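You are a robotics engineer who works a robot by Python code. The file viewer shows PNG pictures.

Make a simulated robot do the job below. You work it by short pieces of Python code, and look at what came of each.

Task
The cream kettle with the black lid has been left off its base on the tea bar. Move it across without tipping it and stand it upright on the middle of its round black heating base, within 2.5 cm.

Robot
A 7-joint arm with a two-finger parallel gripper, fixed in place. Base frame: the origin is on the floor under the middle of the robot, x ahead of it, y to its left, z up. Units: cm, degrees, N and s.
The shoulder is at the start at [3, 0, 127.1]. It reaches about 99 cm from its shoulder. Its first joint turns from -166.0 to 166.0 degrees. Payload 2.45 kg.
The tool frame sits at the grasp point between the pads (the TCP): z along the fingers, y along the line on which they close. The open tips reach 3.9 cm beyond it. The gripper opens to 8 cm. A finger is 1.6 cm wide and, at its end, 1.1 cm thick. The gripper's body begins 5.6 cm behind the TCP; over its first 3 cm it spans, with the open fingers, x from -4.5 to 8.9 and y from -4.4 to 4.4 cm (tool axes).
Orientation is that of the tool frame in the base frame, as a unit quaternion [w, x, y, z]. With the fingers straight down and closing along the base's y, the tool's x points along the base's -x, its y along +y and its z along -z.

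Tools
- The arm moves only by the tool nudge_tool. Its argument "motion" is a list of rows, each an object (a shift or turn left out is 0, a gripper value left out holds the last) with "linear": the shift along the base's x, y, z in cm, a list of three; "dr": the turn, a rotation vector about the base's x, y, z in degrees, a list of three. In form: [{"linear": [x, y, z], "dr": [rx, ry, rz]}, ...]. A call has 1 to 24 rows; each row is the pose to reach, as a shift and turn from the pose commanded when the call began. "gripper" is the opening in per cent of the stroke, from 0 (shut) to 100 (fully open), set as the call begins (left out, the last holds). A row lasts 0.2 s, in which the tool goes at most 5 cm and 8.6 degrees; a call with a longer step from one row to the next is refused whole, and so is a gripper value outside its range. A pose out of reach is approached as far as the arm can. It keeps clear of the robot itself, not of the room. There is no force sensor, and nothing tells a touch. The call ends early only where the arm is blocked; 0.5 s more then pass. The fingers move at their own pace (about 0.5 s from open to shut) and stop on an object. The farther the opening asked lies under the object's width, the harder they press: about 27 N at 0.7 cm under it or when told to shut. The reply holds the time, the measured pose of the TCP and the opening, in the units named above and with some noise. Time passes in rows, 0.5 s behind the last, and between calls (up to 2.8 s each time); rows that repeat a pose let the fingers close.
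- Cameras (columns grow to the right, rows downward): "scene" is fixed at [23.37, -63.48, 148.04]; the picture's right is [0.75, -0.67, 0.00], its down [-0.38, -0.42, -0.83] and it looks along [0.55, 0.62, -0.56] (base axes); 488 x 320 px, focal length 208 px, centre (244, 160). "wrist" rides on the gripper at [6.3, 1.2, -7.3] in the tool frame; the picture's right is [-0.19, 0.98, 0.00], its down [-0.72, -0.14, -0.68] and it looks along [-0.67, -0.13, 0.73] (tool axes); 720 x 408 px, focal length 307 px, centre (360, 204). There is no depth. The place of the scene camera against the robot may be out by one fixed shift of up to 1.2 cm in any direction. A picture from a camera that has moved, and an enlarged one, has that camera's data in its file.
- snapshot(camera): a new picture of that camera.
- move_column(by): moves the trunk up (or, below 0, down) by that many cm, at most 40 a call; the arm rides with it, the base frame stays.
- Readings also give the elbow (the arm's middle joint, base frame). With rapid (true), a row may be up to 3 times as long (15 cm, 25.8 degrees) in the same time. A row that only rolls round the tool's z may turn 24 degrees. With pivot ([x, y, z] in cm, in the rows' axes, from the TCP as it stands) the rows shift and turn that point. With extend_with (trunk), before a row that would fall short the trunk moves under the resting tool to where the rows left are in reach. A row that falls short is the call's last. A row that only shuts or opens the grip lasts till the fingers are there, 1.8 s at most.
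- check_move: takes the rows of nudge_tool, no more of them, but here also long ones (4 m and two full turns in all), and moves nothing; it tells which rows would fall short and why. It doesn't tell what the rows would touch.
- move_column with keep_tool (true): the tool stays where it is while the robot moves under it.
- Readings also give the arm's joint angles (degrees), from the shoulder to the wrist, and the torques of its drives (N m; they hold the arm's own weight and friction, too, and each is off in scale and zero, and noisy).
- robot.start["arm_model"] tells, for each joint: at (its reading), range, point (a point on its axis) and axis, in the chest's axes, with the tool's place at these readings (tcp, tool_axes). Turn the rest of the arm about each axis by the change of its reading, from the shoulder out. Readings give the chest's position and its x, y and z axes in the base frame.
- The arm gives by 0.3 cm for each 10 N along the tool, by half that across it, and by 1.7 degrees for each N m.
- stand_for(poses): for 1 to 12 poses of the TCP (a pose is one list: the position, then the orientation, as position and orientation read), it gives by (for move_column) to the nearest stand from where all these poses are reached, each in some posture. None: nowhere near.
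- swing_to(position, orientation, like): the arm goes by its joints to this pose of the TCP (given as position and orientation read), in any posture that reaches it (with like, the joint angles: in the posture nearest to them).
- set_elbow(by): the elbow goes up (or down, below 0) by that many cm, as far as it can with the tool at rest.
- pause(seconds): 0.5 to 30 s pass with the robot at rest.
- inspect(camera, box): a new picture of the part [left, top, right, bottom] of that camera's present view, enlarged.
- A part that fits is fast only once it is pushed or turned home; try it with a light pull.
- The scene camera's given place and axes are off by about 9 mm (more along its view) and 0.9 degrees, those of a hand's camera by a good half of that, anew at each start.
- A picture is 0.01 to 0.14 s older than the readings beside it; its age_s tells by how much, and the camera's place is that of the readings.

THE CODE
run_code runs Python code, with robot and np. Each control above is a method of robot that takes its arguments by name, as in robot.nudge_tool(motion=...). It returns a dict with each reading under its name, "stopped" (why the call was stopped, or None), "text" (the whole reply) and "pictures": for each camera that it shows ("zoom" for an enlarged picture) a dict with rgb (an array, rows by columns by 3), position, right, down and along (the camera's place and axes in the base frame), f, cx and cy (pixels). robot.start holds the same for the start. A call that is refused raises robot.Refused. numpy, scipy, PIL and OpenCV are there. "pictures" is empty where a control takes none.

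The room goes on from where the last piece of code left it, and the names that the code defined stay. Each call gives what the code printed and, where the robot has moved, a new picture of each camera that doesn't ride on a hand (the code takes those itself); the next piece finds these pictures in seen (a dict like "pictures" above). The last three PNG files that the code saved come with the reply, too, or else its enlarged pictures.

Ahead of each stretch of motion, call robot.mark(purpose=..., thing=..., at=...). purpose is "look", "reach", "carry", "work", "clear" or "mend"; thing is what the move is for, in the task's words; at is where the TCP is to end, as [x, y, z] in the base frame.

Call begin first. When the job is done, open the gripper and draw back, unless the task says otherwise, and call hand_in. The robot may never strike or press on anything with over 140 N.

Request:
begin()

```text
The code runs in /workdir/runs/start0.
t: 0.0
position: [47.9, -26.0, 121.8]
orientation: [0.0, 0.0, 1.0, 0.0]
grip_width: 8.02
joint angles: [29.9, 24.1, -0.2, 104.7, 0.1, 51.2, -30.2]
joint torques: [1.49, -18.41, 0.68, -9.95, 0.18, -0.03, 0.0]
elbow: [20.67, -10.28, 162.66]
trunk travel left (down, up): [-30.0, 24.0]
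chest position: [0.05, 0.02, 127.16]
chest axes: [[1.0, -0.0003, -0.0003], [0.0003, 1.0, 0.0001], [0.0003, -0.0001, 1.0]]
at 0 s; pictures: scene
```

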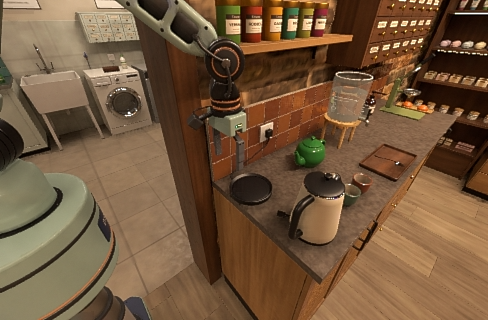

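```python
from PIL import Image
import json
print({k:v for k,v in robot.start.items() if k not in('pictures',)})
def save(p,name,s=1):
    im=Image.fromarray(p['rgb'])
    if s!=1: im=im.resize((im.width*s,im.height*s),Image.LANCZOS)
    im.save(name)
def meta(p): return {k:v for k,v in p.items() if k!='rgb'}
r=robot.snapshot(camera='wrist'); w0=r['pictures']['wrist']; print(meta(w0)); save(w0,'w0.png',2)
r=robot.inspect(camera='scene',box=[220,150,380,260]); z0=r['pictures']['zoom']; print(meta(z0),z0['rgb'].shape); save(z0,'z0.png')
r=robot.inspect(camera='scene',box=[270,160,360,255]); z1=r['pictures']['zoom']; print(meta(z1),z1['rgb'].shape); save(z1,'z1.png')
s0=robot.start['pictures']['scene']; print(meta(s0))
```

```text
{'stopped': None, 'text': 't: 0.0\nposition: [47.9, -26.0, 121.8]\norientation: [0.0, 0.0, 1.0, 0.0]\ngrip_width: 8.02\njoint angles: [29.9, 24.1, -0.2, 104.7, 0.1, 51.2, -30.2]\njoint torques: [1.49, -18.41, 0.68, -9.95, 0.18, -0.03, 0.0]\nelbow: [20.67, -10.28, 162.66]\ntrunk travel left (down, up): [-30.0, 24.0]\nchest position: [0.05, 0.02, 127.16]\nchest axes: [[1.0, -0.0003, -0.0003], [0.0003, 1.0, 0.0001], [0.0003, -0.0001, 1.0]]', 't': 0.0, 'position': [47.9, -26.0, 121.8], 'orientation': [0.0, 0.0, 1.0, 0.0], 'grip_width': 8.02, 'joint angles': [29.9, 24.1, -0.2, 104.7, 0.1, 51.2, -30.2], 'joint torques': [1.49, -18.41, 0.68, -9.95, 0.18, -0.03, 0.0], 'elbow': [20.67, -10.28, 162.66], 'trunk travel left (down, up)': [-30.0, 24.0], 'chest position': [0.05, 0.02, 127.16], 'chest axes': [[1.0, -0.0003, -0.0003], [0.0003, 1.0, 0.0001], [0.0003, -0.0001, 1.0]], 'arm_model': {'at': [29.91, 24.14, -0.21, 104.67, 0.12, 51.18, -30.16], 'range': [[-164.0, 164.0], [-84.0, 118.0], [-147.0, 147.0], [2.0, 147.0], [-164.0, 164.0], [-115.0, 115.0], [-172.0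, 172.0]], 'point': [[2.97, 0.01, -17.28], [2.96, 0.01, 0.03], [7.27, -2.47, 11.13], [20.45, -10.08, 35.43], [30.67, -16.01, 31.0], [47.82, -25.98, 15.05], [47.83, -25.98, 8.05]], 'axis': [[0.0003, -0.0001, -1.0], [0.4987, 0.8668, 0.0001], [0.3543, -0.2039, 0.9126], [0.5016, 0.8651, -0.0014], [0.6738, -0.3917, -0.6266], [0.5027, 0.8645, 0.0001], [0.0004, -0.0001, -1.0]], 'slides': [False, False, False, False, False, False, False], 'tcp': [47.83, -25.98, -5.31], 'tool_axes': [[-1.0, 0.0003, -0.0004], [0.0003, 1.0, -0.0001], [0.0004, -0.0001, -1.0]]}}
{'position': array([ 41.55, -24.81, 129.14]), 'right': array([ 1.932e-01,  9.812e-01, -5.000e-04]), 'down': array([ 0.7182, -0.141 ,  0.6814]), 'along': array([ 0.6686, -0.1319, -0.7319]), 'f': 307.1, 'cx': 360.0, 'cy': 204.0, 'age_s': 0.048}
{'position': array([ 23.37, -63.48, 148.04]), 'right': array([ 0.7451, -0.667 ,  0.    ]), 'down': array([-0.3755, -0.4194, -0.8265]), 'along': array([ 0.5513,  0.6158, -0.5629]), 'f': 605.5, 'cx': 81.1, 'cy': 29.1, 'age_s': 0.057} (320, 488, 3)
{'position': array([ 23.37, -63.48, 148.04]), 'right': array([ 0.7451, -0.667 ,  0.    ]), 'down': array([-0.3755, -0.4194, -0.8265]), 'along': array([ 0.5513,  0.6158, -0.5629]), 'f': 701.1, 'cx': 4.8, 'cy': 0.0, 'age_s': 0.057} (320, 488, 3)
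{'position': array([ 23.37, -63.48, 148.04]), 'right': array([ 0.7451, -0.667 ,  0.    ]), 'down': array([-0.3755, -0.4194, -0.8265]), 'along': array([ 0.5513,  0.6158, -0.5629]), 'f': 208.1, 'cx': 244.0, 'cy': 160.0, 'age_s': 0.057}
at 0 s; pictures: w0.png, z0.png, z1.png
```

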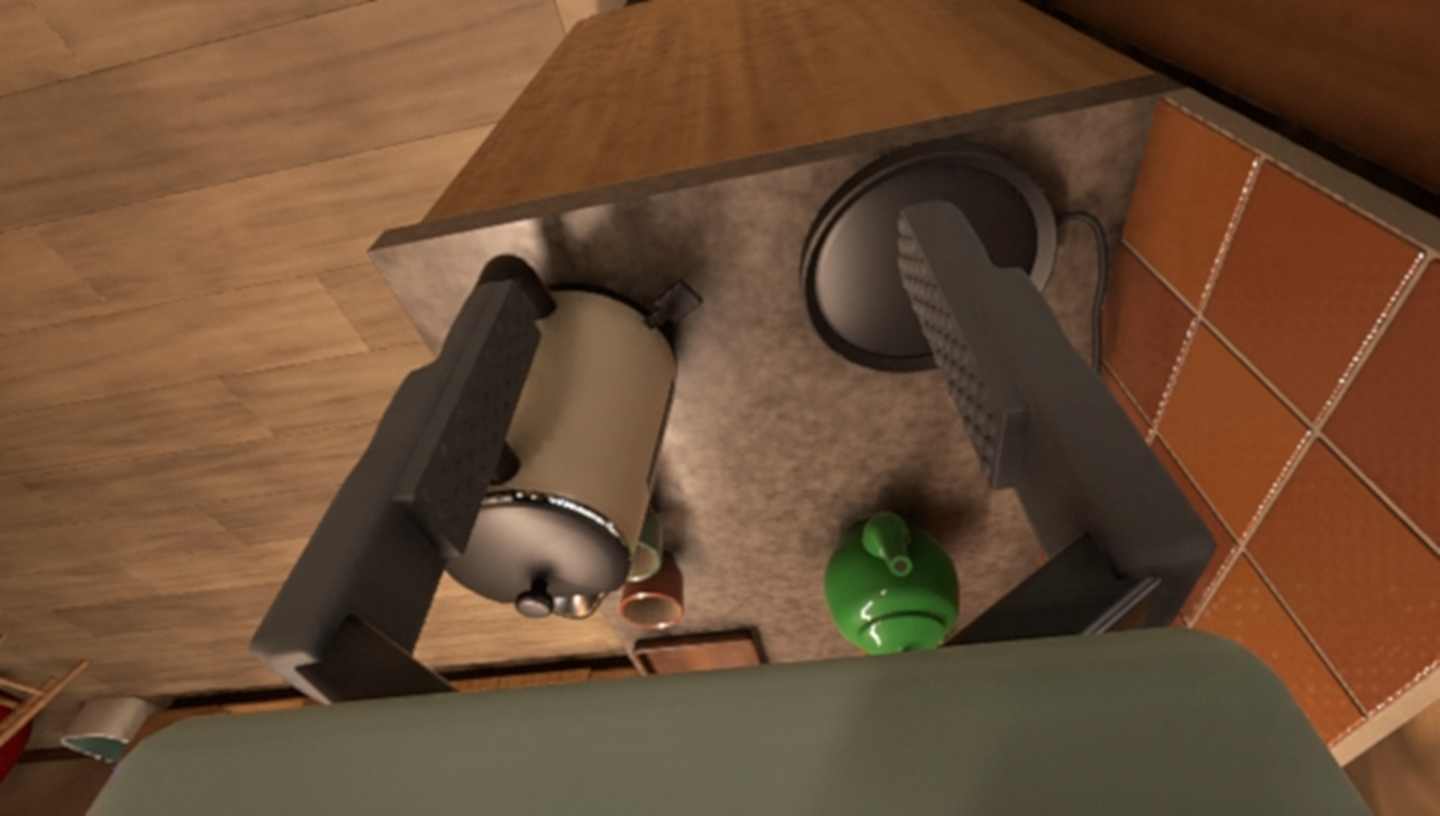

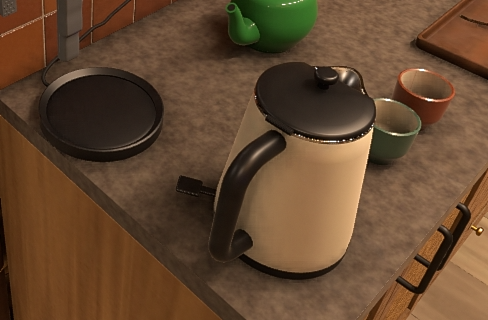

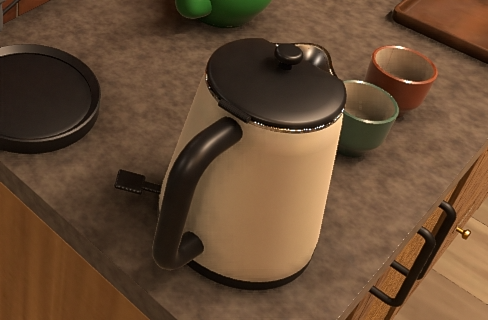

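```python
def zoom(cam,box,name,s=2):
    p=robot.inspect(camera=cam,box=box)['pictures']['zoom']; save(p,name,s); print(name,meta(p)); return p
zk=zoom('scene',[262,165,376,250],'zk.png',3)
zb=zoom('scene',[205,160,290,215],'zb.png',3)
wk=zoom('wrist',[170,105,400,325],'wk.png',2)
```

```text
zk.png {'position': array([ 23.37, -63.48, 148.04]), 'right': array([ 0.7451, -0.667 ,  0.    ]), 'down': array([-0.3755, -0.4194, -0.8265]), 'along': array([ 0.5513,  0.6158, -0.5629]), 'f': 783.6, 'cx': -38.4, 'cy': -18.8, 'age_s': 0.057}
zb.png {'position': array([ 23.37, -63.48, 148.04]), 'right': array([ 0.7451, -0.667 ,  0.    ]), 'down': array([-0.3755, -0.4194, -0.8265]), 'along': array([ 0.5513,  0.6158, -0.5629]), 'f': 1194.9, 'cx': 223.9, 'cy': 2.1, 'age_s': 0.057}
wk.png {'position': array([ 41.55, -24.81, 129.14]), 'right': array([ 1.932e-01,  9.812e-01, -5.000e-04]), 'down': array([ 0.7182, -0.141 ,  0.6814]), 'along': array([ 0.6686, -0.1319, -0.7319]), 'f': 569.5, 'cx': 499.1, 'cy': 183.6, 'age_s': 0.048}
at 0 s; pictures: zk.png, zb.png, wk.png
```

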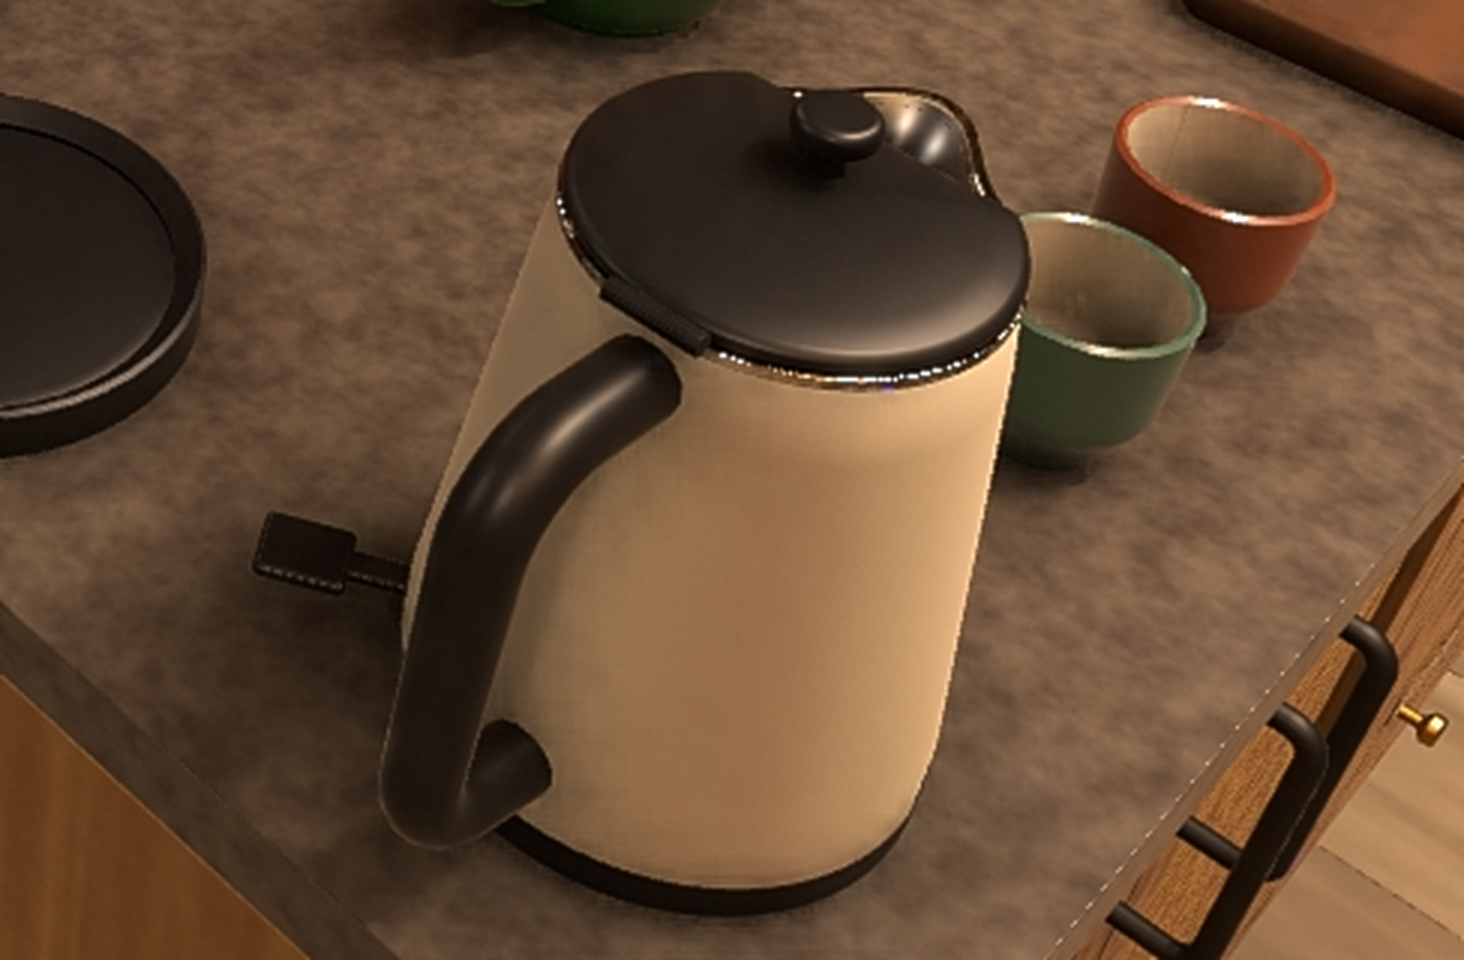

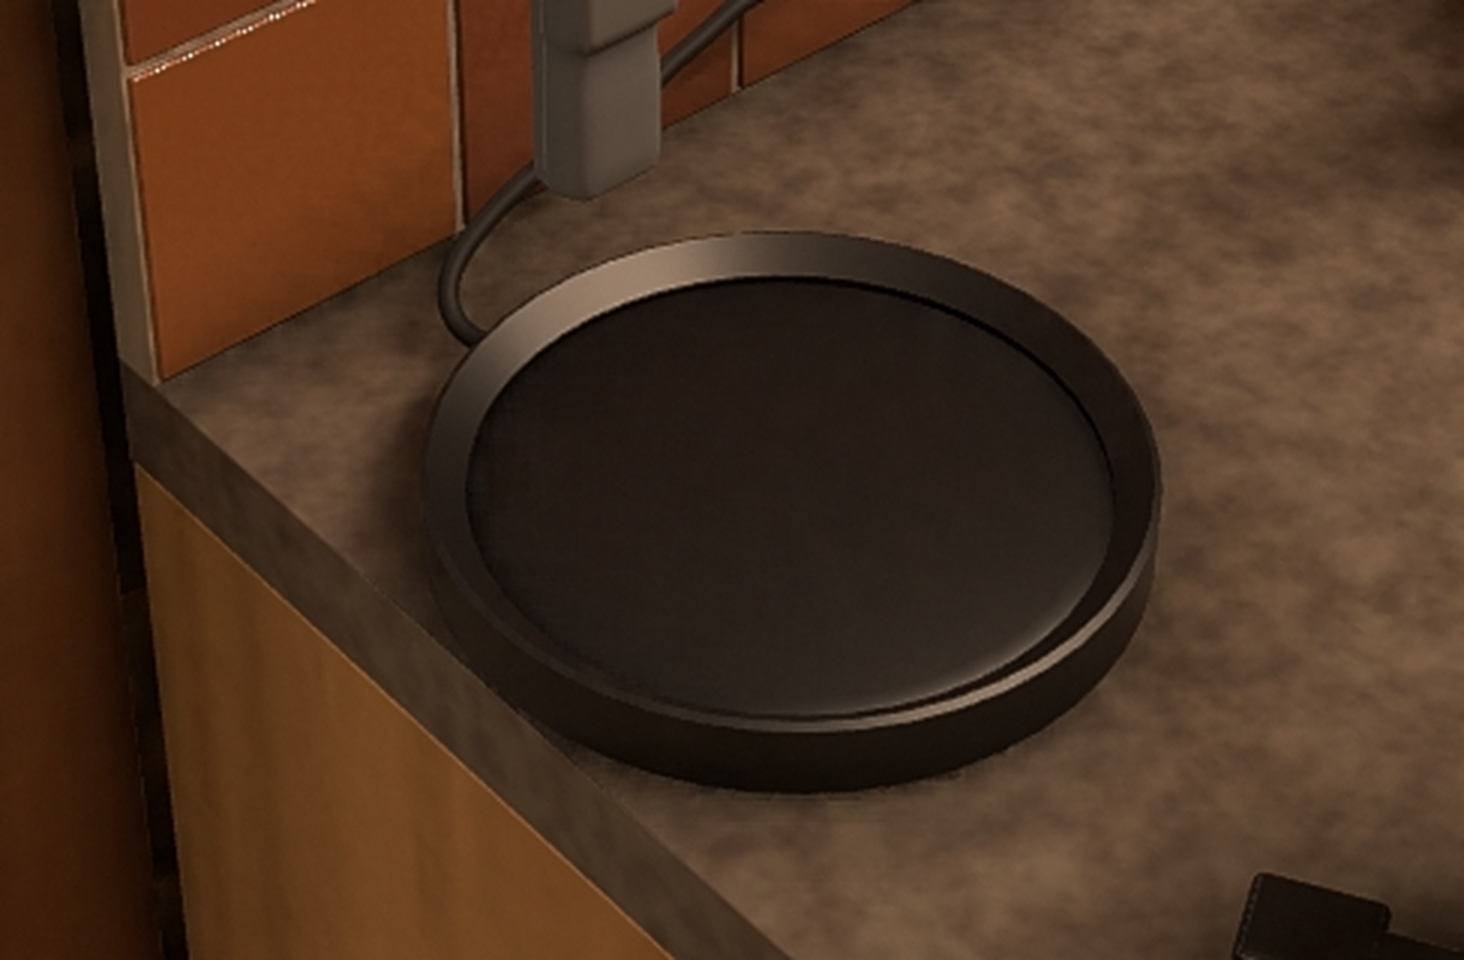

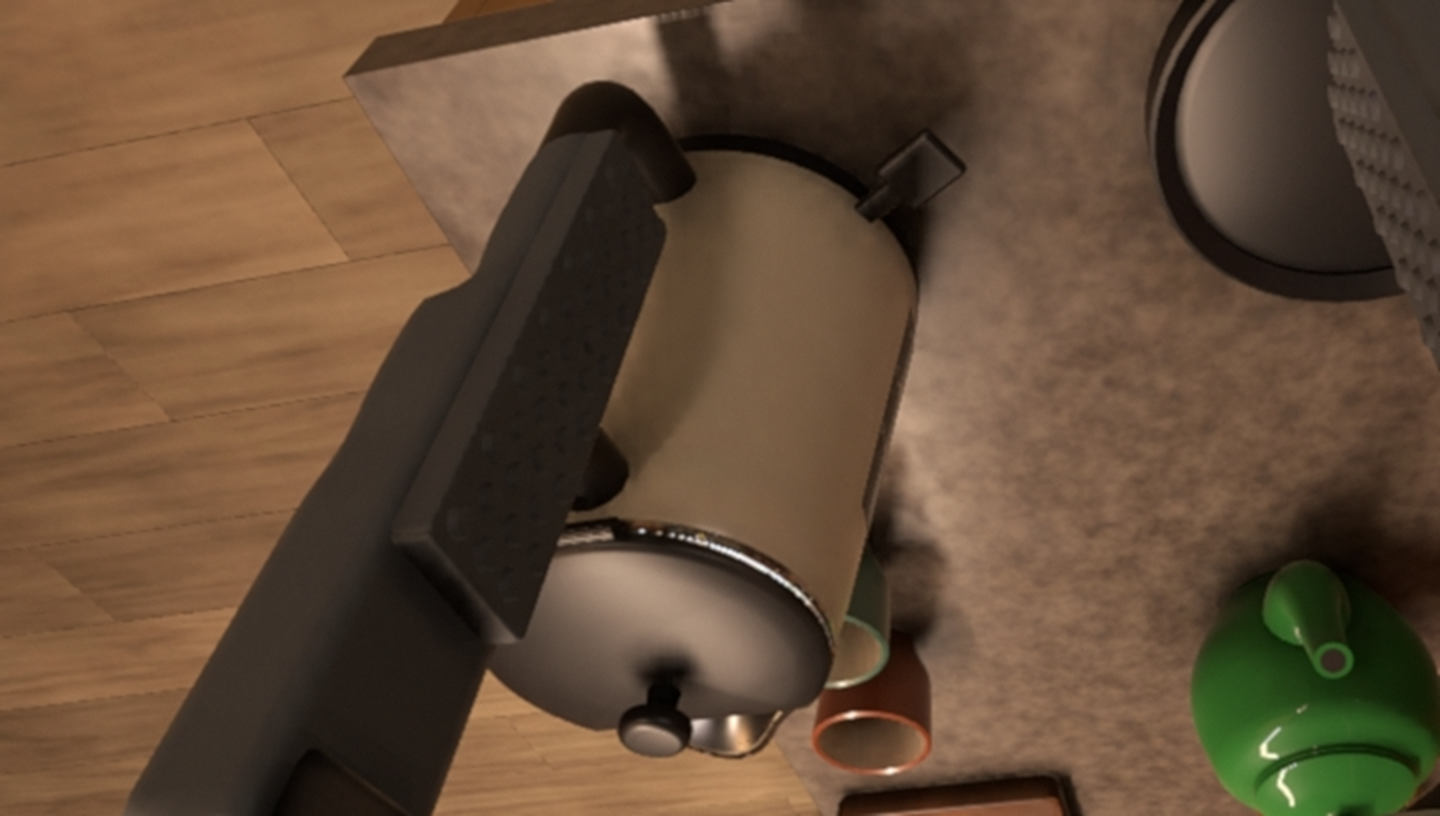

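```python
def ray(p,u,v,s=1):
    u=(u+0.5)/s-0.5 if False else u/s; v=v/s
    d=p['along']+p['right']*(u-p['cx'])/p['f']+p['down']*(v-p['cy'])/p['f']
    return np.array(p['position'],float),d/np.linalg.norm(d)
def tri(*rs):
    A=np.zeros((3,3));b=np.zeros(3)
    for o,d in rs:
        M=np.eye(3)-np.outer(d,d);A+=M;b+=M@o
    x=np.linalg.solve(A,b)
    return x.round(2),[round(float(np.linalg.norm(np.cross(x-o,d))),2) for o,d in rs]
def onz(r,z):
    o,d=r; return (o+d*(z-o[2])/d[2]).round(2)
def proj(p,X,s=1):
    X=np.atleast_2d(X)-p['position']; z=X@p['along']
    return np.c_[p['cx']+p['f']*(X@p['right'])/z,p['cy']+p['f']*(X@p['down'])/z]*s
print('knob',tri(ray(zk,838,115,3),ray(wk,654,735,2)))
print('paddle',tri(ray(zk,305,548,3),ray(wk,922,167,2)))
print('wallcorner',tri(ray(zb,160,383,3),ray(w0,1162,97,2)))
print('outercorner',tri(ray(s0,320,279),ray(wk,346,77,2)))
print('redcup',tri(ray(zk,1225,160,3),ray(wk,871,741,2)))
print('spout',tri(ray(z0,232,8),ray(wk,1333,659,2)))
print('hinge end',tri(ray(zk,604,288,3),ray(wk,614,528,2)))
zc=zoom('scene',[280,235,360,305],'zc.png',3)
wb=zoom('wrist',[385,35,600,200],'wb.png',2)
zg=zoom('scene',[175,90,285,190],'zg.png',3)
```

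```text
knob (array([ 75.22, -43.71, 108.8 ]), [0.1, 0.1])
paddle (array([ 68.09, -33.39,  87.85]), [0.75, 0.75])
wallcorner (array([60.48,  0.26, 86.41]), [1.41, 1.41])
outercorner (array([ 59.22, -55.64,  86.81]), [0.13, 0.13])
redcup (array([106.66, -46.06,  91.58]), [0.06, 0.06])
spout (array([ 97.9 , -17.33,  94.78]), [0.16, 0.16])
hinge end (array([ 67.15, -42.23, 106.37]), [0.23, 0.23])
zc.png {'position': array([ 23.37, -63.48, 148.04]), 'right': array([ 0.7451, -0.667 ,  0.    ]), 'down': array([-0.3755, -0.4194, -0.8265]), 'along': array([ 0.5513,  0.6158, -0.5629]), 'f': 951.5, 'cx': -103.4, 'cy': -342.9, 'age_s': 0.057}
wb.png {'position': array([ 41.55, -24.81, 129.14]), 'right': array([ 1.932e-01,  9.812e-01, -5.000e-04]), 'down': array([ 0.7182, -0.141 ,  0.6814]), 'along': array([ 0.6686, -0.1319, -0.7319]), 'f': 759.3, 'cx': 32.4, 'cy': 417.9, 'age_s': 0.048}
zg.png {'position': array([ 23.37, -63.48, 148.04]), 'right': array([ 0.7451, -0.667 ,  0.    ]), 'down': array([-0.3755, -0.4194, -0.8265]), 'along': array([ 0.5513,  0.6158, -0.5629]), 'f': 666.0, 'cx': 288.8, 'cy': 224.0, 'age_s': 0.057}
at 0 s; pictures: zc.png, wb.png, zg.png
```

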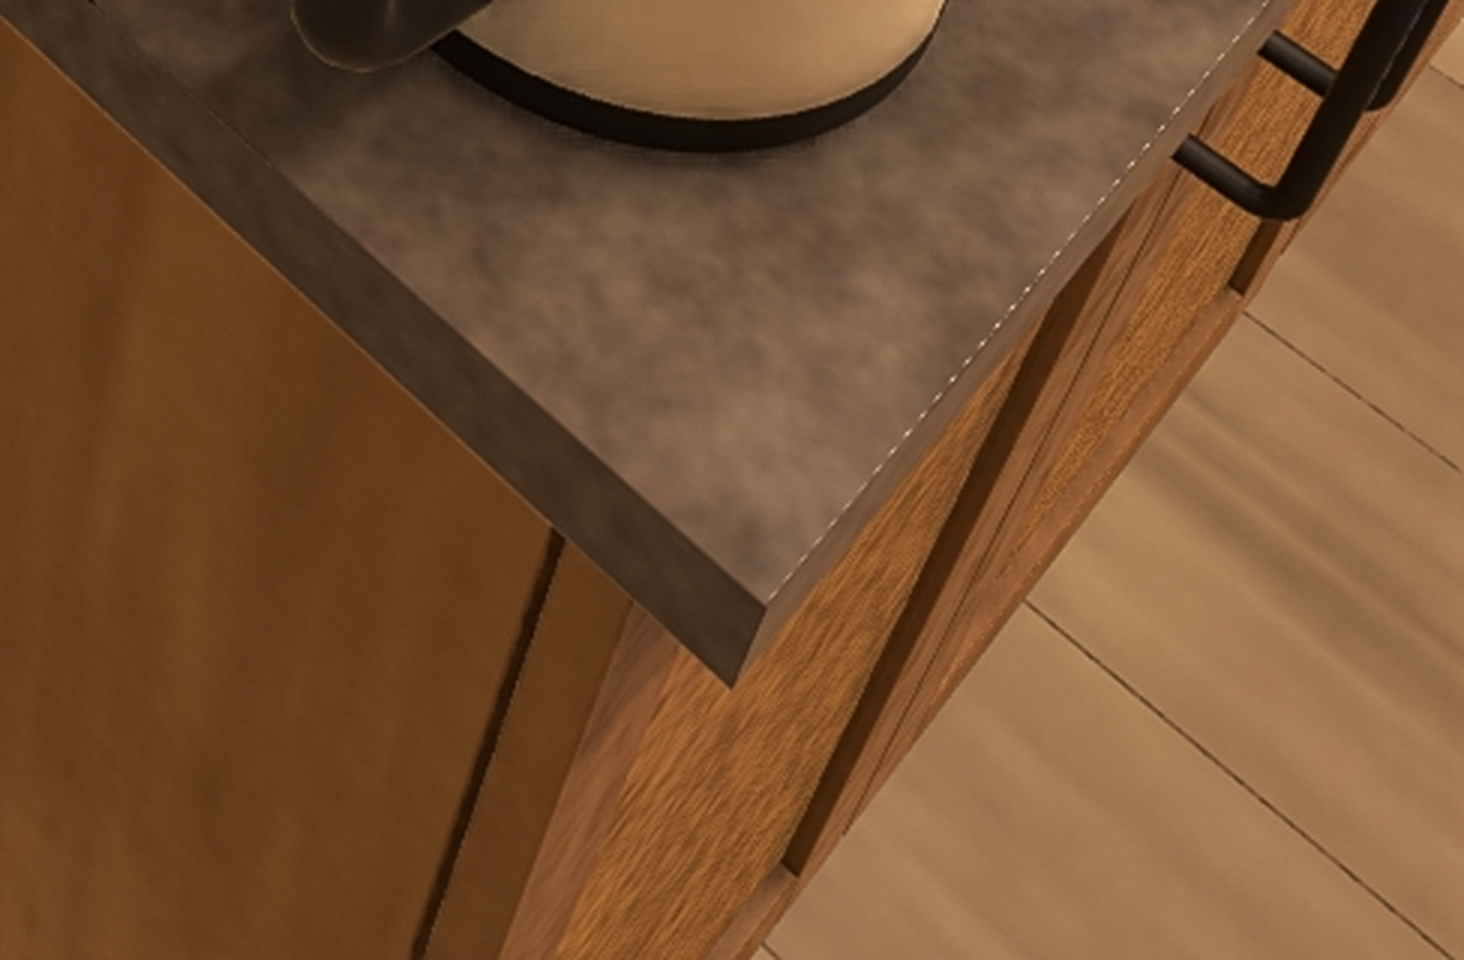

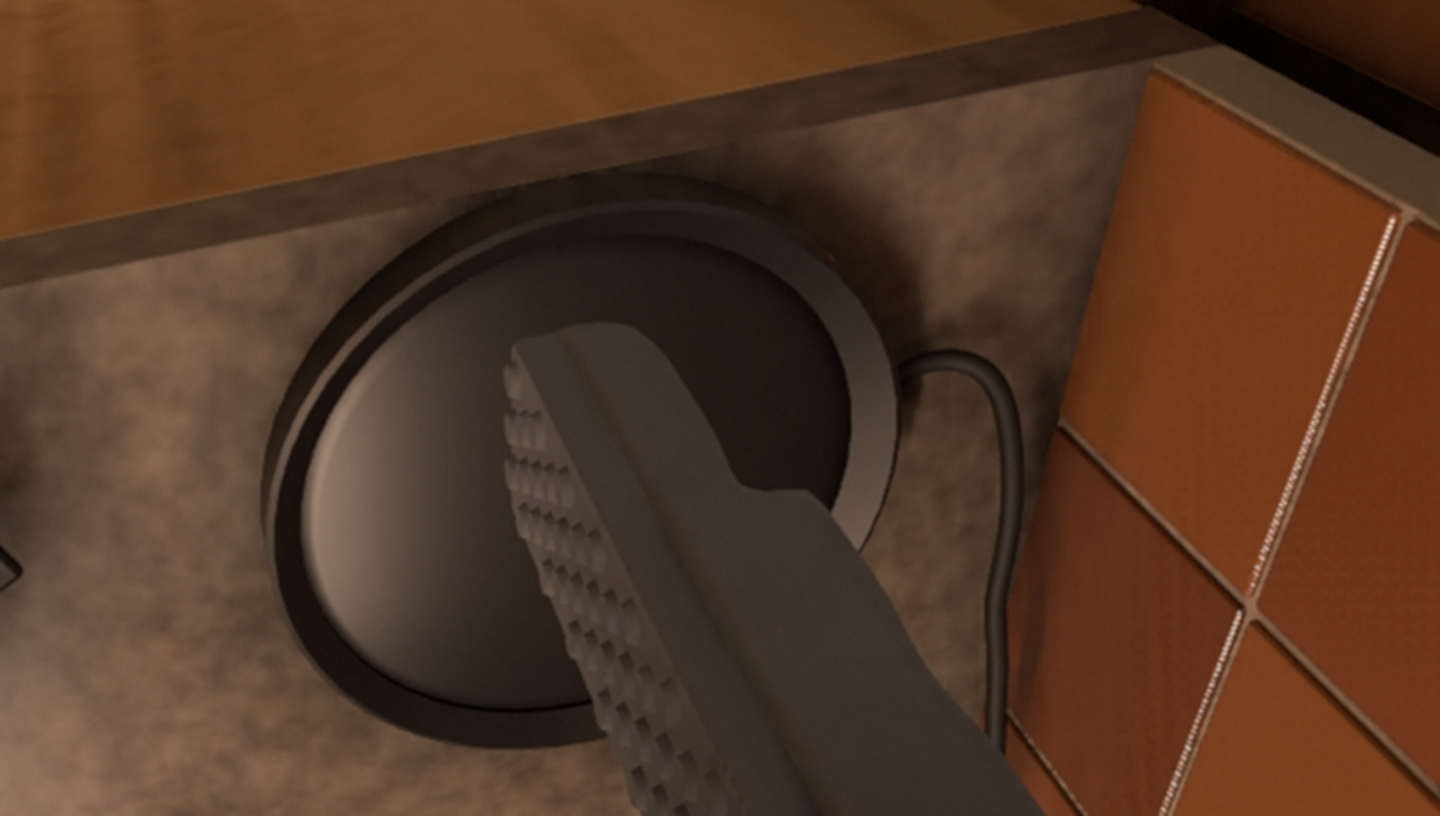

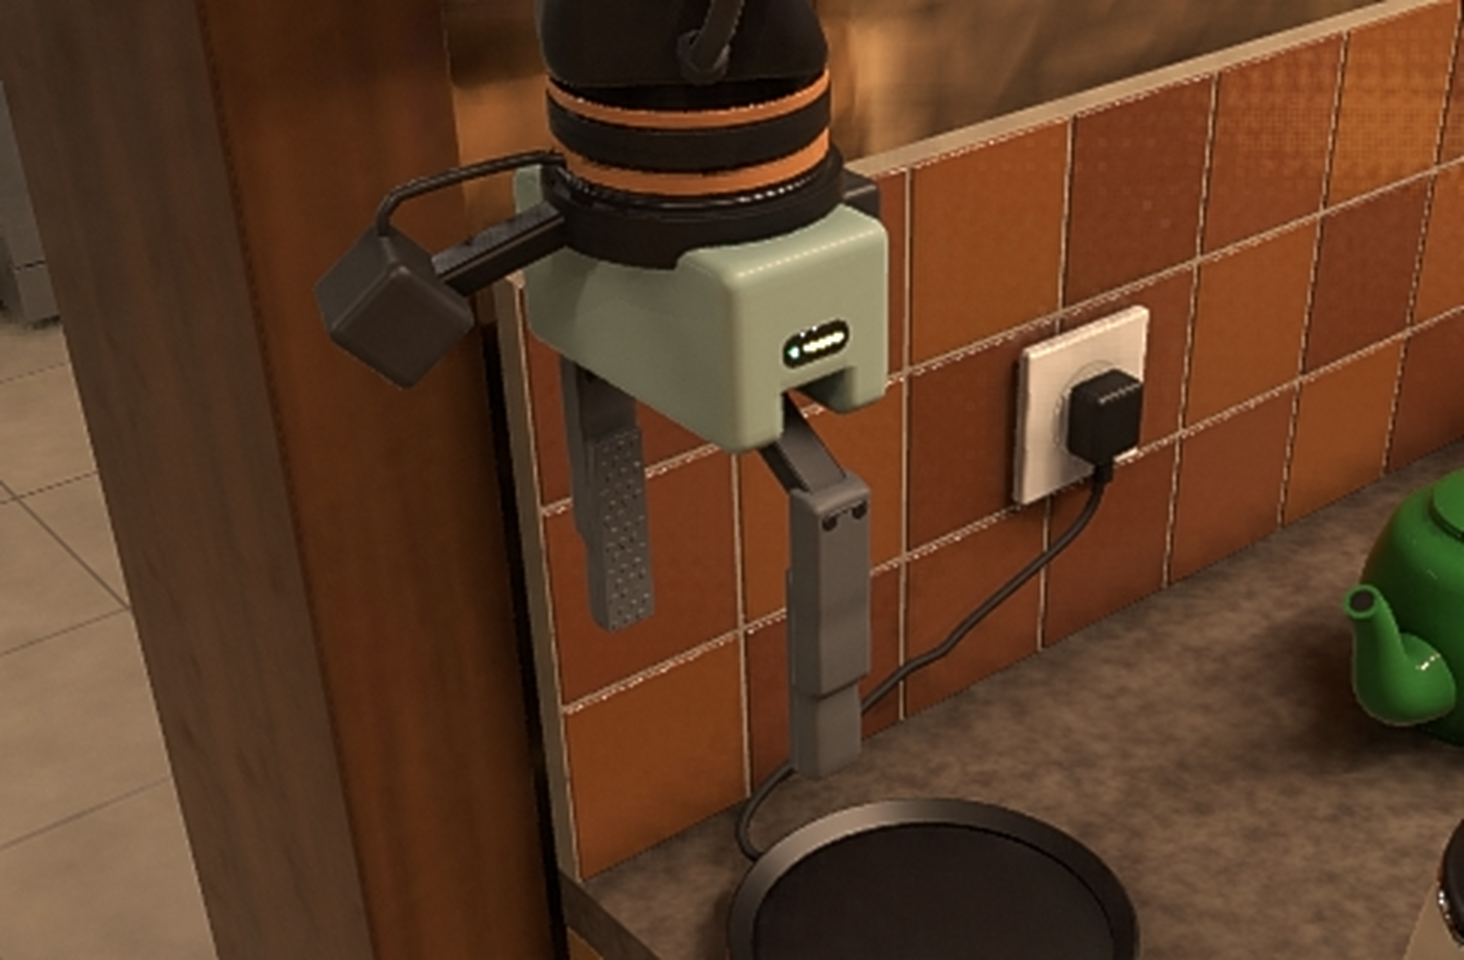

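```python
from scipy.optimize import least_squares
from scipy.spatial.transform import Rotation as Rot
def corr(p,c):
    q=dict(p); R=Rot.from_rotvec(np.radians(c[3:])).as_matrix()
    q['position']=np.array(p['position'])+c[:3]
    for k in('right','down','along'): q[k]=R@p[k]
    return q
pairs={
'knob':((zk,838,115,3),(wk,654,735,2)),
'pad1':((zk,253,567,3),(wk,927,130,2)),
'pad2':((zk,270,513,3),(wk,965,168,2)),
'wc':((zb,160,383,3),(wb,1153,68,2)),
'oc':((zc,765,604,3),(wk,346,77,2)),
'oc2':((zc,733,688,3),(wk,378,37,2)),
'red':((zk,1225,160,3),(wk,871,741,2)),
'spout':((zg,1361,601,3),(wk,1333,659,2)),
't1':((zg,745,628,3),(wb,1250,608,2)),
't2':((zb,462,228,3),(wb,1062,425,2)),
't3':((zb,131,75,3),(wb,1408,212,2)),
't4':((zb,737,90,3),(wb,1008,712,2)),
}
for k,(a,b) in pairs.items(): print(k,tri(ray(*a),ray(*b)))
# fingertips
for y in(-4,-5.1,4,5.1):
  for x in(-.8,.8):
    X=np.array([47.85+x,-26+y,121.8-3.9]); print(x,y,proj(zg,X,3).round(),proj(w0,X,2).round())
```

```text
knob (array([ 75.22, -43.71, 108.8 ]), [0.1, 0.1])
pad1 (array([ 66.29, -32.74,  87.84]), [0.69, 0.69])
pad2 (array([ 68.5 , -31.59,  87.76]), [0.71, 0.71])
wc (array([6.039e+01, 6.000e-02, 8.659e+01]), [1.39, 1.39])
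oc (array([ 59.63, -56.02,  86.47]), [0.38, 0.38])
oc2 (array([ 59.61, -56.07,  82.99]), [0.4, 0.4])
red (array([106.66, -46.06,  91.58]), [0.06, 0.06])
spout (array([ 97.49, -17.39,  95.04]), [0.17, 0.17])
t1 (array([75.29,  5.16, 91.37]), [1.19, 1.19])
t2 (array([73.06,  2.74, 83.21]), [1.22, 1.22])
t3 (array([61.  ,  1.03, 95.62]), [1.46, 1.46])
t4 (array([88.27,  6.22, 79.42]), [0.47, 0.47])
-0.8 -4 [[681. 750.]] [[524. 263.]]
0.8 -4 [[731. 725.]] [[553. 326.]]
-0.8 -5.1 [[708. 770.]] [[474. 272.]]
0.8 -5.1 [[758. 744.]] [[507. 334.]]
-0.8 4 [[506. 622.]] [[924. 189.]]
0.8 4 [[554. 602.]] [[921. 264.]]
-0.8 5.1 [[484. 607.]] [[985. 178.]]
0.8 5.1 [[532. 587.]] [[977. 255.]]
at 0 s; pictures: none, as the robot has not moved
```

```python
def P(cams,p,X,s):
    c=cams[0] if p['position'][2]>147 and p['position'][1]<-60 else cams[1]
    return proj(corr(p,c),X,s)
free=['knob','pad1','pad2','red','spout']
def unpack(x):
    cams=(x[0:6],x[6:12]); z0,ocx,ocy,yaw,W,th,t2,t4,hh=x[12:21]
    ex=np.array([np.cos(np.radians(yaw)),np.sin(np.radians(yaw)),0]); ey=np.array([-ex[1],ex[0],0]); ez=np.array([0,0,1.])
    oc=np.array([ocx,ocy,z0]); wc=oc+W*ey
    pts={'oc':oc,'oc2':oc-th*ez,'wc':wc,'t2':wc+t2*ex,'t4':wc+t4*ex,'t1':wc+t2*ex+hh*ez,'t3':wc+hh*ez}
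    for i,k in enumerate(free): pts[k]=x[21+3*i:24+3*i]
    return cams,pts
def res(x):
    cams,pts=unpack(x); r=[]
    for k,obs in pairs.items():
        for p,u,v,s in obs:
            r+=list((P(cams,p,pts[k],s)[0]-[u,v])/s/p['f']/0.002)
    for X,(p,u,v,s) in [([47.85,-30.55,117.9],(zb,597,168,3)),([47.85,-21.45,117.9],(zg,623,613,3))]:
        r+=list((P(cams,p,np.array(X),s)[0]-[u,v])/s/p['f']/0.003)
    r+=list(x[0:3]/1.0)+list(x[3:6]/0.6)+list(x[6:9]/0.35)+list(x[9:12]/0.35)
    return np.array(r)
x0=np.r_[np.zeros(12),86.5,59.6,-56,0,56,3.5,10,20,10,np.concatenate([tri(ray(*pairs[k][0]),ray(*pairs[k][1]))[0] for k in free])]
sol=least_squares(res,x0); cams,pts=unpack(sol.x)
np.set_printoptions(suppress=True,precision=2,linewidth=150)
print(sol.x[:21]);print(res(sol.x)); print(pts)
print(np.sqrt(np.diag(np.linalg.inv(sol.jac.T@sol.jac))))
```

```text
[ -0.7    1.73   0.4   -0.38   0.32   1.43  -0.22   0.27   0.31  -0.43   0.7   -0.28  89.25  57.36 -54.22  -0.06  53.21   3.38   9.62  19.79   9.37]
[ 0.   -0.01 -0.   -0.01 -0.01  0.01  0.    0.01 -0.27  0.25  0.    0.22 -0.21 -0.37  2.16  0.17  0.77 -0.18 -0.66  0.2   0.18 -0.64  0.95  0.25
 -0.21  0.62  0.13  0.49 -0.25  0.87  0.14  0.48 -0.67  0.84  0.74  0.88 -0.07 -0.15  1.26  0.13 -0.66  0.54 -0.37 -0.44  1.64 -1.19 -5.12 -2.41
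 -0.01 -0.19 -0.73 -0.32 -0.7   1.73  0.4  -0.63  0.54  2.39 -0.62  0.76  0.88 -1.23  2.   -0.81]
{'oc': array([ 57.36, -54.22,  89.25]), 'oc2': array([ 57.36, -54.22,  85.87]), 'wc': array([57.41, -1.01, 89.25]), 't2': array([67.03, -1.02, 89.25]), 't4': array([77.21, -1.03, 89.25]), 't1': array([67.03, -1.02, 98.62]), 't3': array([57.41, -1.01, 98.62]), 'knob': array([ 71.4 , -41.94, 110.75]), 'pad1': array([ 62.87, -32.07,  91.24]), 'pad2': array([ 64.77, -31.  ,  91.33]), 'red': array([ 99.07, -44.06,  95.42]), 'spout': array([ 88.36, -18.73,  99.85])}
[0.48 0.55 0.55 0.27 0.31 0.33 0.23 0.31 0.25 0.25 0.23 0.3  0.84 0.47 0.48 0.32 1.07 0.18 0.22 0.43 0.2  0.65 0.32 0.43 0.53 0.31 0.79 0.57 0.31
 0.79 1.32 0.45 0.8  1.1  0.49 0.71]
at 0 s; pictures: none, as the robot has not moved
```

```python
pairs['t4']=(pairs['t4'][0],)
sol=least_squares(res,sol.x); cams,pts=unpack(sol.x)
print(sol.x[:21]);print(res(sol.x)); print(pts)
def C(p): return corr(p,cams[0] if p['position'][2]>147 and p['position'][1]<-60 else cams[1])
z0_=sol.x[12]
def circ(c,r,z,n=360):
    a=np.linspace(0,2*np.pi,n); return np.c_[c[0]+r*np.cos(a),c[1]+r*np.sin(a),np.full(n,z)]
def fitcirc(obs,z=None,x0=(66,-16,8,91)):
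    def f(x):
        zz=x[3] if z is None else z
        r=[np.linalg.norm(onz(ray(C(p),u,v,s),zz)[:2]-x[:2])-x[2] for p,u,v,s in obs]
        return np.array(r+[1e-3*(x[3]-x0[3])])
    s=least_squares(f,x0,diff_step=1e-3); return s.x,s.fun
def onz(r,z):
    o,d=r; return (o+d*(z-o[2])/d[2])
top=[(zb,780,232,3),(zb,1160,490,3),(zb,425,490,3),(zb,820,731,3),(zb,480,340,3),(zb,1060,662,3),(zb,560,667,3),(wb,897,400,2),(wb,520,748,2),(wb,272,545,2),(wb,650,199,2),(wb,330,675,2),(wb,860,550,2)]
print('base top',fitcirc(top))
inner=[(zb,790,280,3),(zb,1113,490,3),(zb,467,490,3),(zb,820,715,3),(wb,850,420,2),(wb,510,709,2),(wb,303,520,2),(wb,650,236,2)]
print('base plate',fitcirc(inner))
bot=[(zb,820,792,3),(zb,1000,757,3),(zb,640,768,3),(zb,1110,672,3),(wb,640,171,2),(wb,400,258,2),(wb,300,367,2)]
print('base bottom',fitcirc(bot,z0_))
kb=[(zk,730,914,3),(zk,500,828,3),(zk,600,890,3),(zk,850,888,3),(zk,908,825,3),(wk,720,134,2),(wk,800,148,2),(wk,865,185,2),(wk,915,250,2)]
print('kettle bottom',fitcirc(kb,z0_,(70,-42,7,90)))
kt=[(zk,560,200,3),(zk,580,255,3),(zk,750,365,3),(zk,860,381,3),(zk,960,365,3),(zk,1020,315,3),(wk,640,526,2),(wk,720,545,2),(wk,800,592,2),(wk,832,645,2)]
print('kettle rim',fitcirc(kt,None,(70,-42,7,107)))
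```

```text
[ -0.98   1.59   0.37  -0.26   0.13   1.31  -0.22   0.2    0.17   0.27   0.28  -0.23  88.28  57.9  -54.17  -0.29  54.26   3.38   9.88  19.7    9.68]
[-0.11  0.29  0.04  0.18  0.19 -0.17 -0.   -0.15 -0.05  0.05  0.    0.04 -0.1  -0.23  0.9  -0.01  0.52  0.06 -0.39 -0.24  0.03 -0.54  0.44 -0.08
 -0.09  0.29  0.06  0.23  0.   -0.01 -0.   -0.   -0.14  0.4  -0.14  0.42  0.38  0.02 -0.69 -0.72 -0.51  0.01 -0.14  0.17  0.09  0.18 -0.01 -0.19
 -0.69 -0.1  -0.98  1.59  0.37 -0.44  0.21  2.18 -0.61  0.57  0.5   0.78  0.79 -0.66]
{'oc': array([ 57.9 , -54.17,  88.28]), 'oc2': array([ 57.9 , -54.17,  84.89]), 'wc': array([58.17,  0.09, 88.28]), 't2': array([68.05,  0.04, 88.28]), 't4': array([77.88, -0.01, 88.28]), 't1': array([68.05,  0.04, 97.95]), 't3': array([58.17,  0.09, 97.95]), 'knob': array([ 71.82, -41.89, 110.48]), 'pad1': array([ 63.47, -31.75,  90.61]), 'pad2': array([ 65.41, -30.67,  90.71]), 'red': array([100.23, -43.96,  94.92]), 'spout': array([ 89.31, -18.3 ,  99.63])}
base top (array([ 66.9 , -14.39,   8.87,  90.36]), array([ 0.05, -0.03, -0.03,  0.03,  0.06,  0.09, -0.08, -0.08,  0.04, -0.01,  0.08, -0.1 , -0.02, -0.  ]))
base plate (array([ 66.83, -14.45,   7.78,  89.78]), array([-0.04,  0.01,  0.04, -0.02,  0.03,  0.01,  0.02, -0.04, -0.  ]))
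base bottom (array([ 67.03, -14.28,   8.99,  91.  ]), array([-0.07,  0.07, -0.03, -0.05,  0.03, -0.02,  0.07,  0.  ]))
kettle bottom (array([ 70.99, -41.89,   7.71,  90.  ]), array([-0.06, -0.04,  0.02,  0.04, -0.01,  0.07,  0.  , -0.05,  0.02,  0.  ]))
kettle rim (array([ 70.38, -41.99,   5.84, 107.84]), array([-0.06,  0.04,  0.03, -0.03, -0.01, -0.  ,  0.05, -0.03, -0.05,  0.06,  0.  ]))
at 0 s; pictures: none, as the robot has not moved
```

```python
print('attach top',tri(ray(C(zk),645,375,3),ray(C(wk),595,468,2)))
print('attach bot',tri(ray(C(zk),517,757,3),ray(C(wk),668,170,2)))
print('bend bot',tri(ray(C(zk),428,797,3),ray(C(wk),603,122,2)))
print('hinge end',tri(ray(C(zk),604,288,3),ray(C(wk),614,528,2)))
print('hinge other end', onz(ray(C(zk),706,346,3),108.2),onz(ray(C(zk),604,288,3),108.2))
print('spout tip',tri(ray(C(zk),950,100,3),ray(C(wk),742,756,2)))
K=np.array([70.5,-42.0])
cl=[(645,375),(590,405),(540,450),(497,505),(475,570),(455,660),(435,750),(425,795),(445,815),(480,790),(517,757)]
for phi in(176,180,184):
    n=np.array([-np.sin(np.radians(phi)),np.cos(np.radians(phi)),0]); out=[]
    for u,v in cl:
        o,d=ray(C(zk),u,v,3); t=(np.r_[K,0]-o)@n/(d@n); X=o+t*d; out.append((round(np.linalg.norm(X[:2]-K),1),round(X[2],1)))
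    print(phi,[(float(a),float(b)) for a,b in out])
print(68.0/3/zk['f']*60, 90/3/zk['f']*60)
zh=zoom('scene',[280,188,330,245],'zh.png',3)
wh=zoom('wrist',[215,120,300,260],'wh.png',2)
```

```text
attach top (array([ 64.67, -41.91, 105.63]), [0.21, 0.21])
attach bot (array([ 62.84, -41.85,  91.79]), [0.26, 0.26])
bend bot (array([ 58.66, -41.97,  94.34]), [0.13, 0.13])
hinge end (array([ 64.39, -40.54, 108.11]), [0.06, 0.06])
hinge other end [ 64.37 -43.43 108.2 ] [ 64.21 -40.61 108.2 ]
spout tip (array([ 78.76, -41.97, 107.5 ]), [0.01, 0.01])
176 [(5.1, 105.2), (7.3, 105.5), (9.1, 105.0), (10.4, 103.9), (10.8, 101.7), (10.8, 98.3), (10.9, 94.6), (10.9, 92.6), (9.7, 90.7), (8.2, 90.6), (6.7, 90.9)]
180 [(5.9, 106.0), (8.3, 106.6), (10.3, 106.3), (11.7, 105.5), (12.1, 103.4), (12.2, 100.1), (12.2, 96.5), (12.2, 94.7), (10.9, 92.6), (9.3, 92.3), (7.7, 92.2)]
184 [(6.9, 107.0), (9.7, 108.0), (11.9, 108.1), (13.5, 107.5), (13.9, 105.6), (13.9, 102.5), (14.0, 99.1), (14.0, 97.3), (12.6, 95.1), (10.8, 94.4), (9.0, 94.0)]
1.7355793772332824 2.2970903522205206
zh.png {'position': array([ 23.37, -63.48, 148.04]), 'right': array([ 0.75, -0.67,  0.  ]), 'down': array([-0.38, -0.42, -0.83]), 'along': array([ 0.55,  0.62, -0.56]), 'f': 1168.5, 'cx': -98.5, 'cy': -157.2, 'age_s': 0.057}
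wh.png {'position': array([ 41.55, -24.81, 129.14]), 'right': array([ 0.19,  0.98, -0.  ]), 'down': array([ 0.72, -0.14,  0.68]), 'along': array([ 0.67, -0.13, -0.73]), 'f': 894.9, 'cx': 658.7, 'cy': 244.8, 'age_s': 0.048}
at 0 s; pictures: zh.png, wh.png
```

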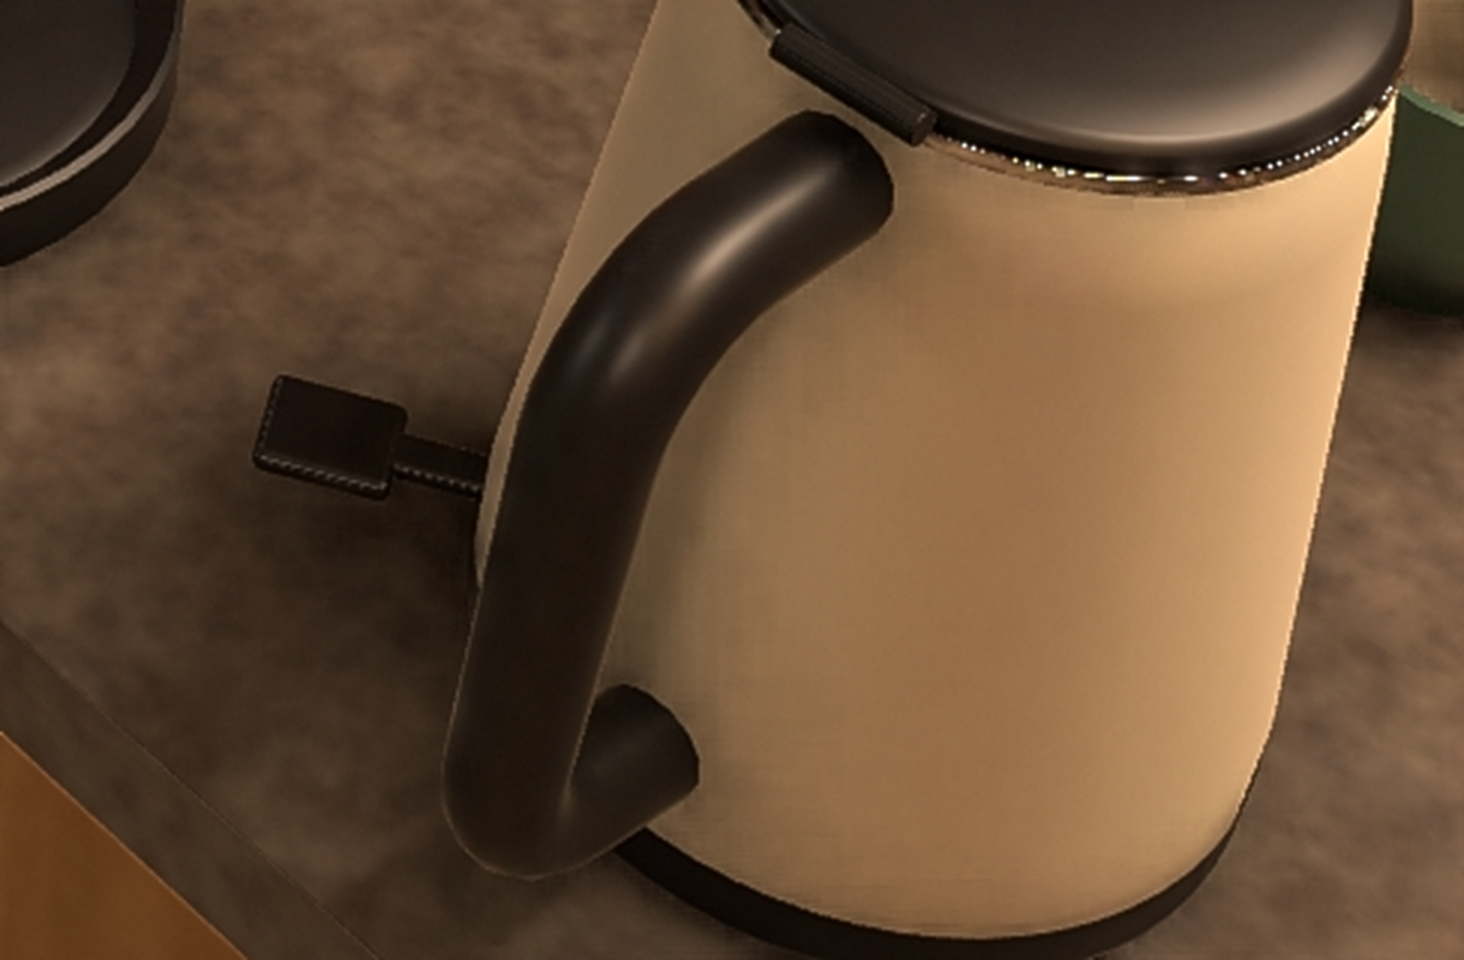

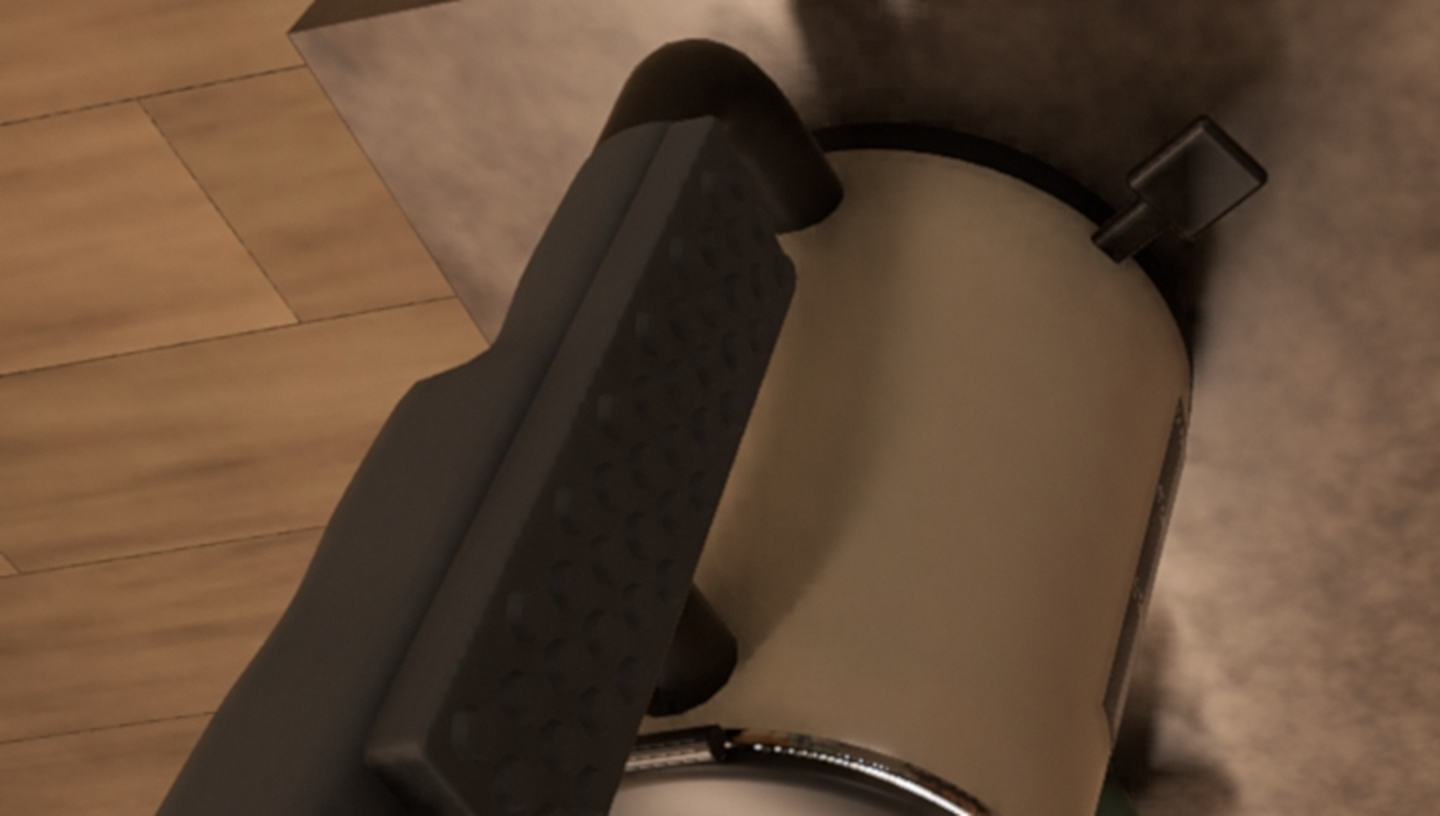

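```python
def onplane(r,ax,val):
    o,d=r; return o+d*(val-o[ax])/d[ax]
T0=np.array([47.85,-26,121.8])
for nm,(u,v) in dict(tipnear=(713,117),tipfar=(795,270),basenear=(420,755)).items():
    print(nm,onplane(ray(C(wh),u,v,2),1,-30)-T0,onplane(ray(wh,u,v,2),1,-30)-T0)
for nm,(u,v) in dict(basenear=(413,502),basefar=(460,556),rbn=(1008,412),rbf=(992,488),rtn=(900,210)).items():
    print(nm,onplane(ray(C(w0),u,v,2),1,-30 if u<700 else -22)-T0)
for nm,(u,v) in dict(pt1=(612,632),pt2=(655,612),pb1=(597,443),pb2=(640,425)).items():
    print(nm,onplane(ray(C(zg),u,v,3),1,-22)-T0)
# wall silhouettes: closest distance of rays to the kettle axis
def rad(p,u,v,s,K):
    o,d=ray(C(p),u,v,s); t=((K-o[:2])@d[:2])/(d[:2]@d[:2]); X=o+t*d; return np.round([np.linalg.norm(X[:2]-K),X[2]],2)
for a in[(zk,555,200,3),(zk,500,330,3),(zk,450,470,3),(zk,412,570,3),(zk,1018,330,3),(zk,995,480,3),(zk,965,620,3),(zk,938,750,3),(wk,917,290,2),(wk,880,480,2),(wk,845,615,2)]:
    print(a[1:3],rad(*a,K))
# post and shelf
for nm,(u,v) in dict(postfoot1=(207,287),postfoot2=(221,278)).items(): print(nm,onz(ray(C(s0),u,v),0))
print('shelf end',onplane(ray(C(s0),247,45),0,58),onplane(ray(C(s0),247,45),1,-18))
th=25
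def quat(th): 
    q=(Rot.from_rotvec([0,-np.radians(th),0])*Rot.from_quat([0,1,0,0])).as_quat(); return [q[3],q[0],q[1],q[2]]
print((Rot.from_rotvec([0,-np.radians(th),0])*Rot.from_quat([0,1,0,0])).as_matrix())
rows=[{'linear':list(np.array(p)-T0),'dr':[0,-th,0]} for p in([57.5,-42,113],[61,-42,106],[61,-42,112],[57.3,-14.4,112],[57.3,-14.4,107],[52,-14.4,118])]
print(robot.check_move(motion=rows)['text'])
zs=zoom('scene',[120,0,370,300],'zs.png',3)
```

```text
tipnear [-0.92 -4.   -3.45] [-0.87 -4.   -3.11]
tipfar [ 0.49 -4.   -3.55] [ 0.48 -4.   -3.21]
basenear [-0.89 -4.    2.19] [-0.84 -4.    2.26]
basenear [-0.85 -4.    2.21]
basefar [ 0.48 -4.    2.2 ]
rbn [-0.45  4.    1.7 ]
rbf [1.26 4.   1.57]
rtn [-0.23  4.   -4.7 ]
pt1 [-0.62  4.   -4.02]
pt2 [ 0.85  4.   -3.97]
pb1 [-0.59  4.    1.89]
pb2 [0.79 4.   1.96]
(555, 200) [  5.84 106.69]
(500, 330) [  6.56 101.72]
(450, 470) [ 7.15 95.9 ]
(412, 570) [ 7.69 91.36]
(1018, 330) [  5.86 106.97]
(995, 480) [  6.58 102.07]
(965, 620) [ 7.13 96.98]
(938, 750) [ 7.7  91.89]
(917, 290) [ 7.75 88.36]
(880, 480) [ 6.9  99.93]
(845, 615) [  6.16 106.12]
postfoot1 [46.86  4.38  0.  ]
postfoot2 [57.33  3.08  0.  ]
shelf end [ 58.   -21.31 143.11] [ 60.9  -18.   142.68]
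[[-0.91  0.    0.42]
 [ 0.    1.    0.  ]
 [-0.42  0.   -0.91]]
every row is in reach
zs.png {'position': array([ 23.37, -63.48, 148.04]), 'right': array([ 0.75, -0.67,  0.  ]), 'down': array([-0.38, -0.42, -0.83]), 'along': array([ 0.55,  0.62, -0.56]), 'f': 222.0, 'cx': 242.9, 'cy': 170.7, 'age_s': 0.057}
at 0 s; pictures: scene, zs.png
```

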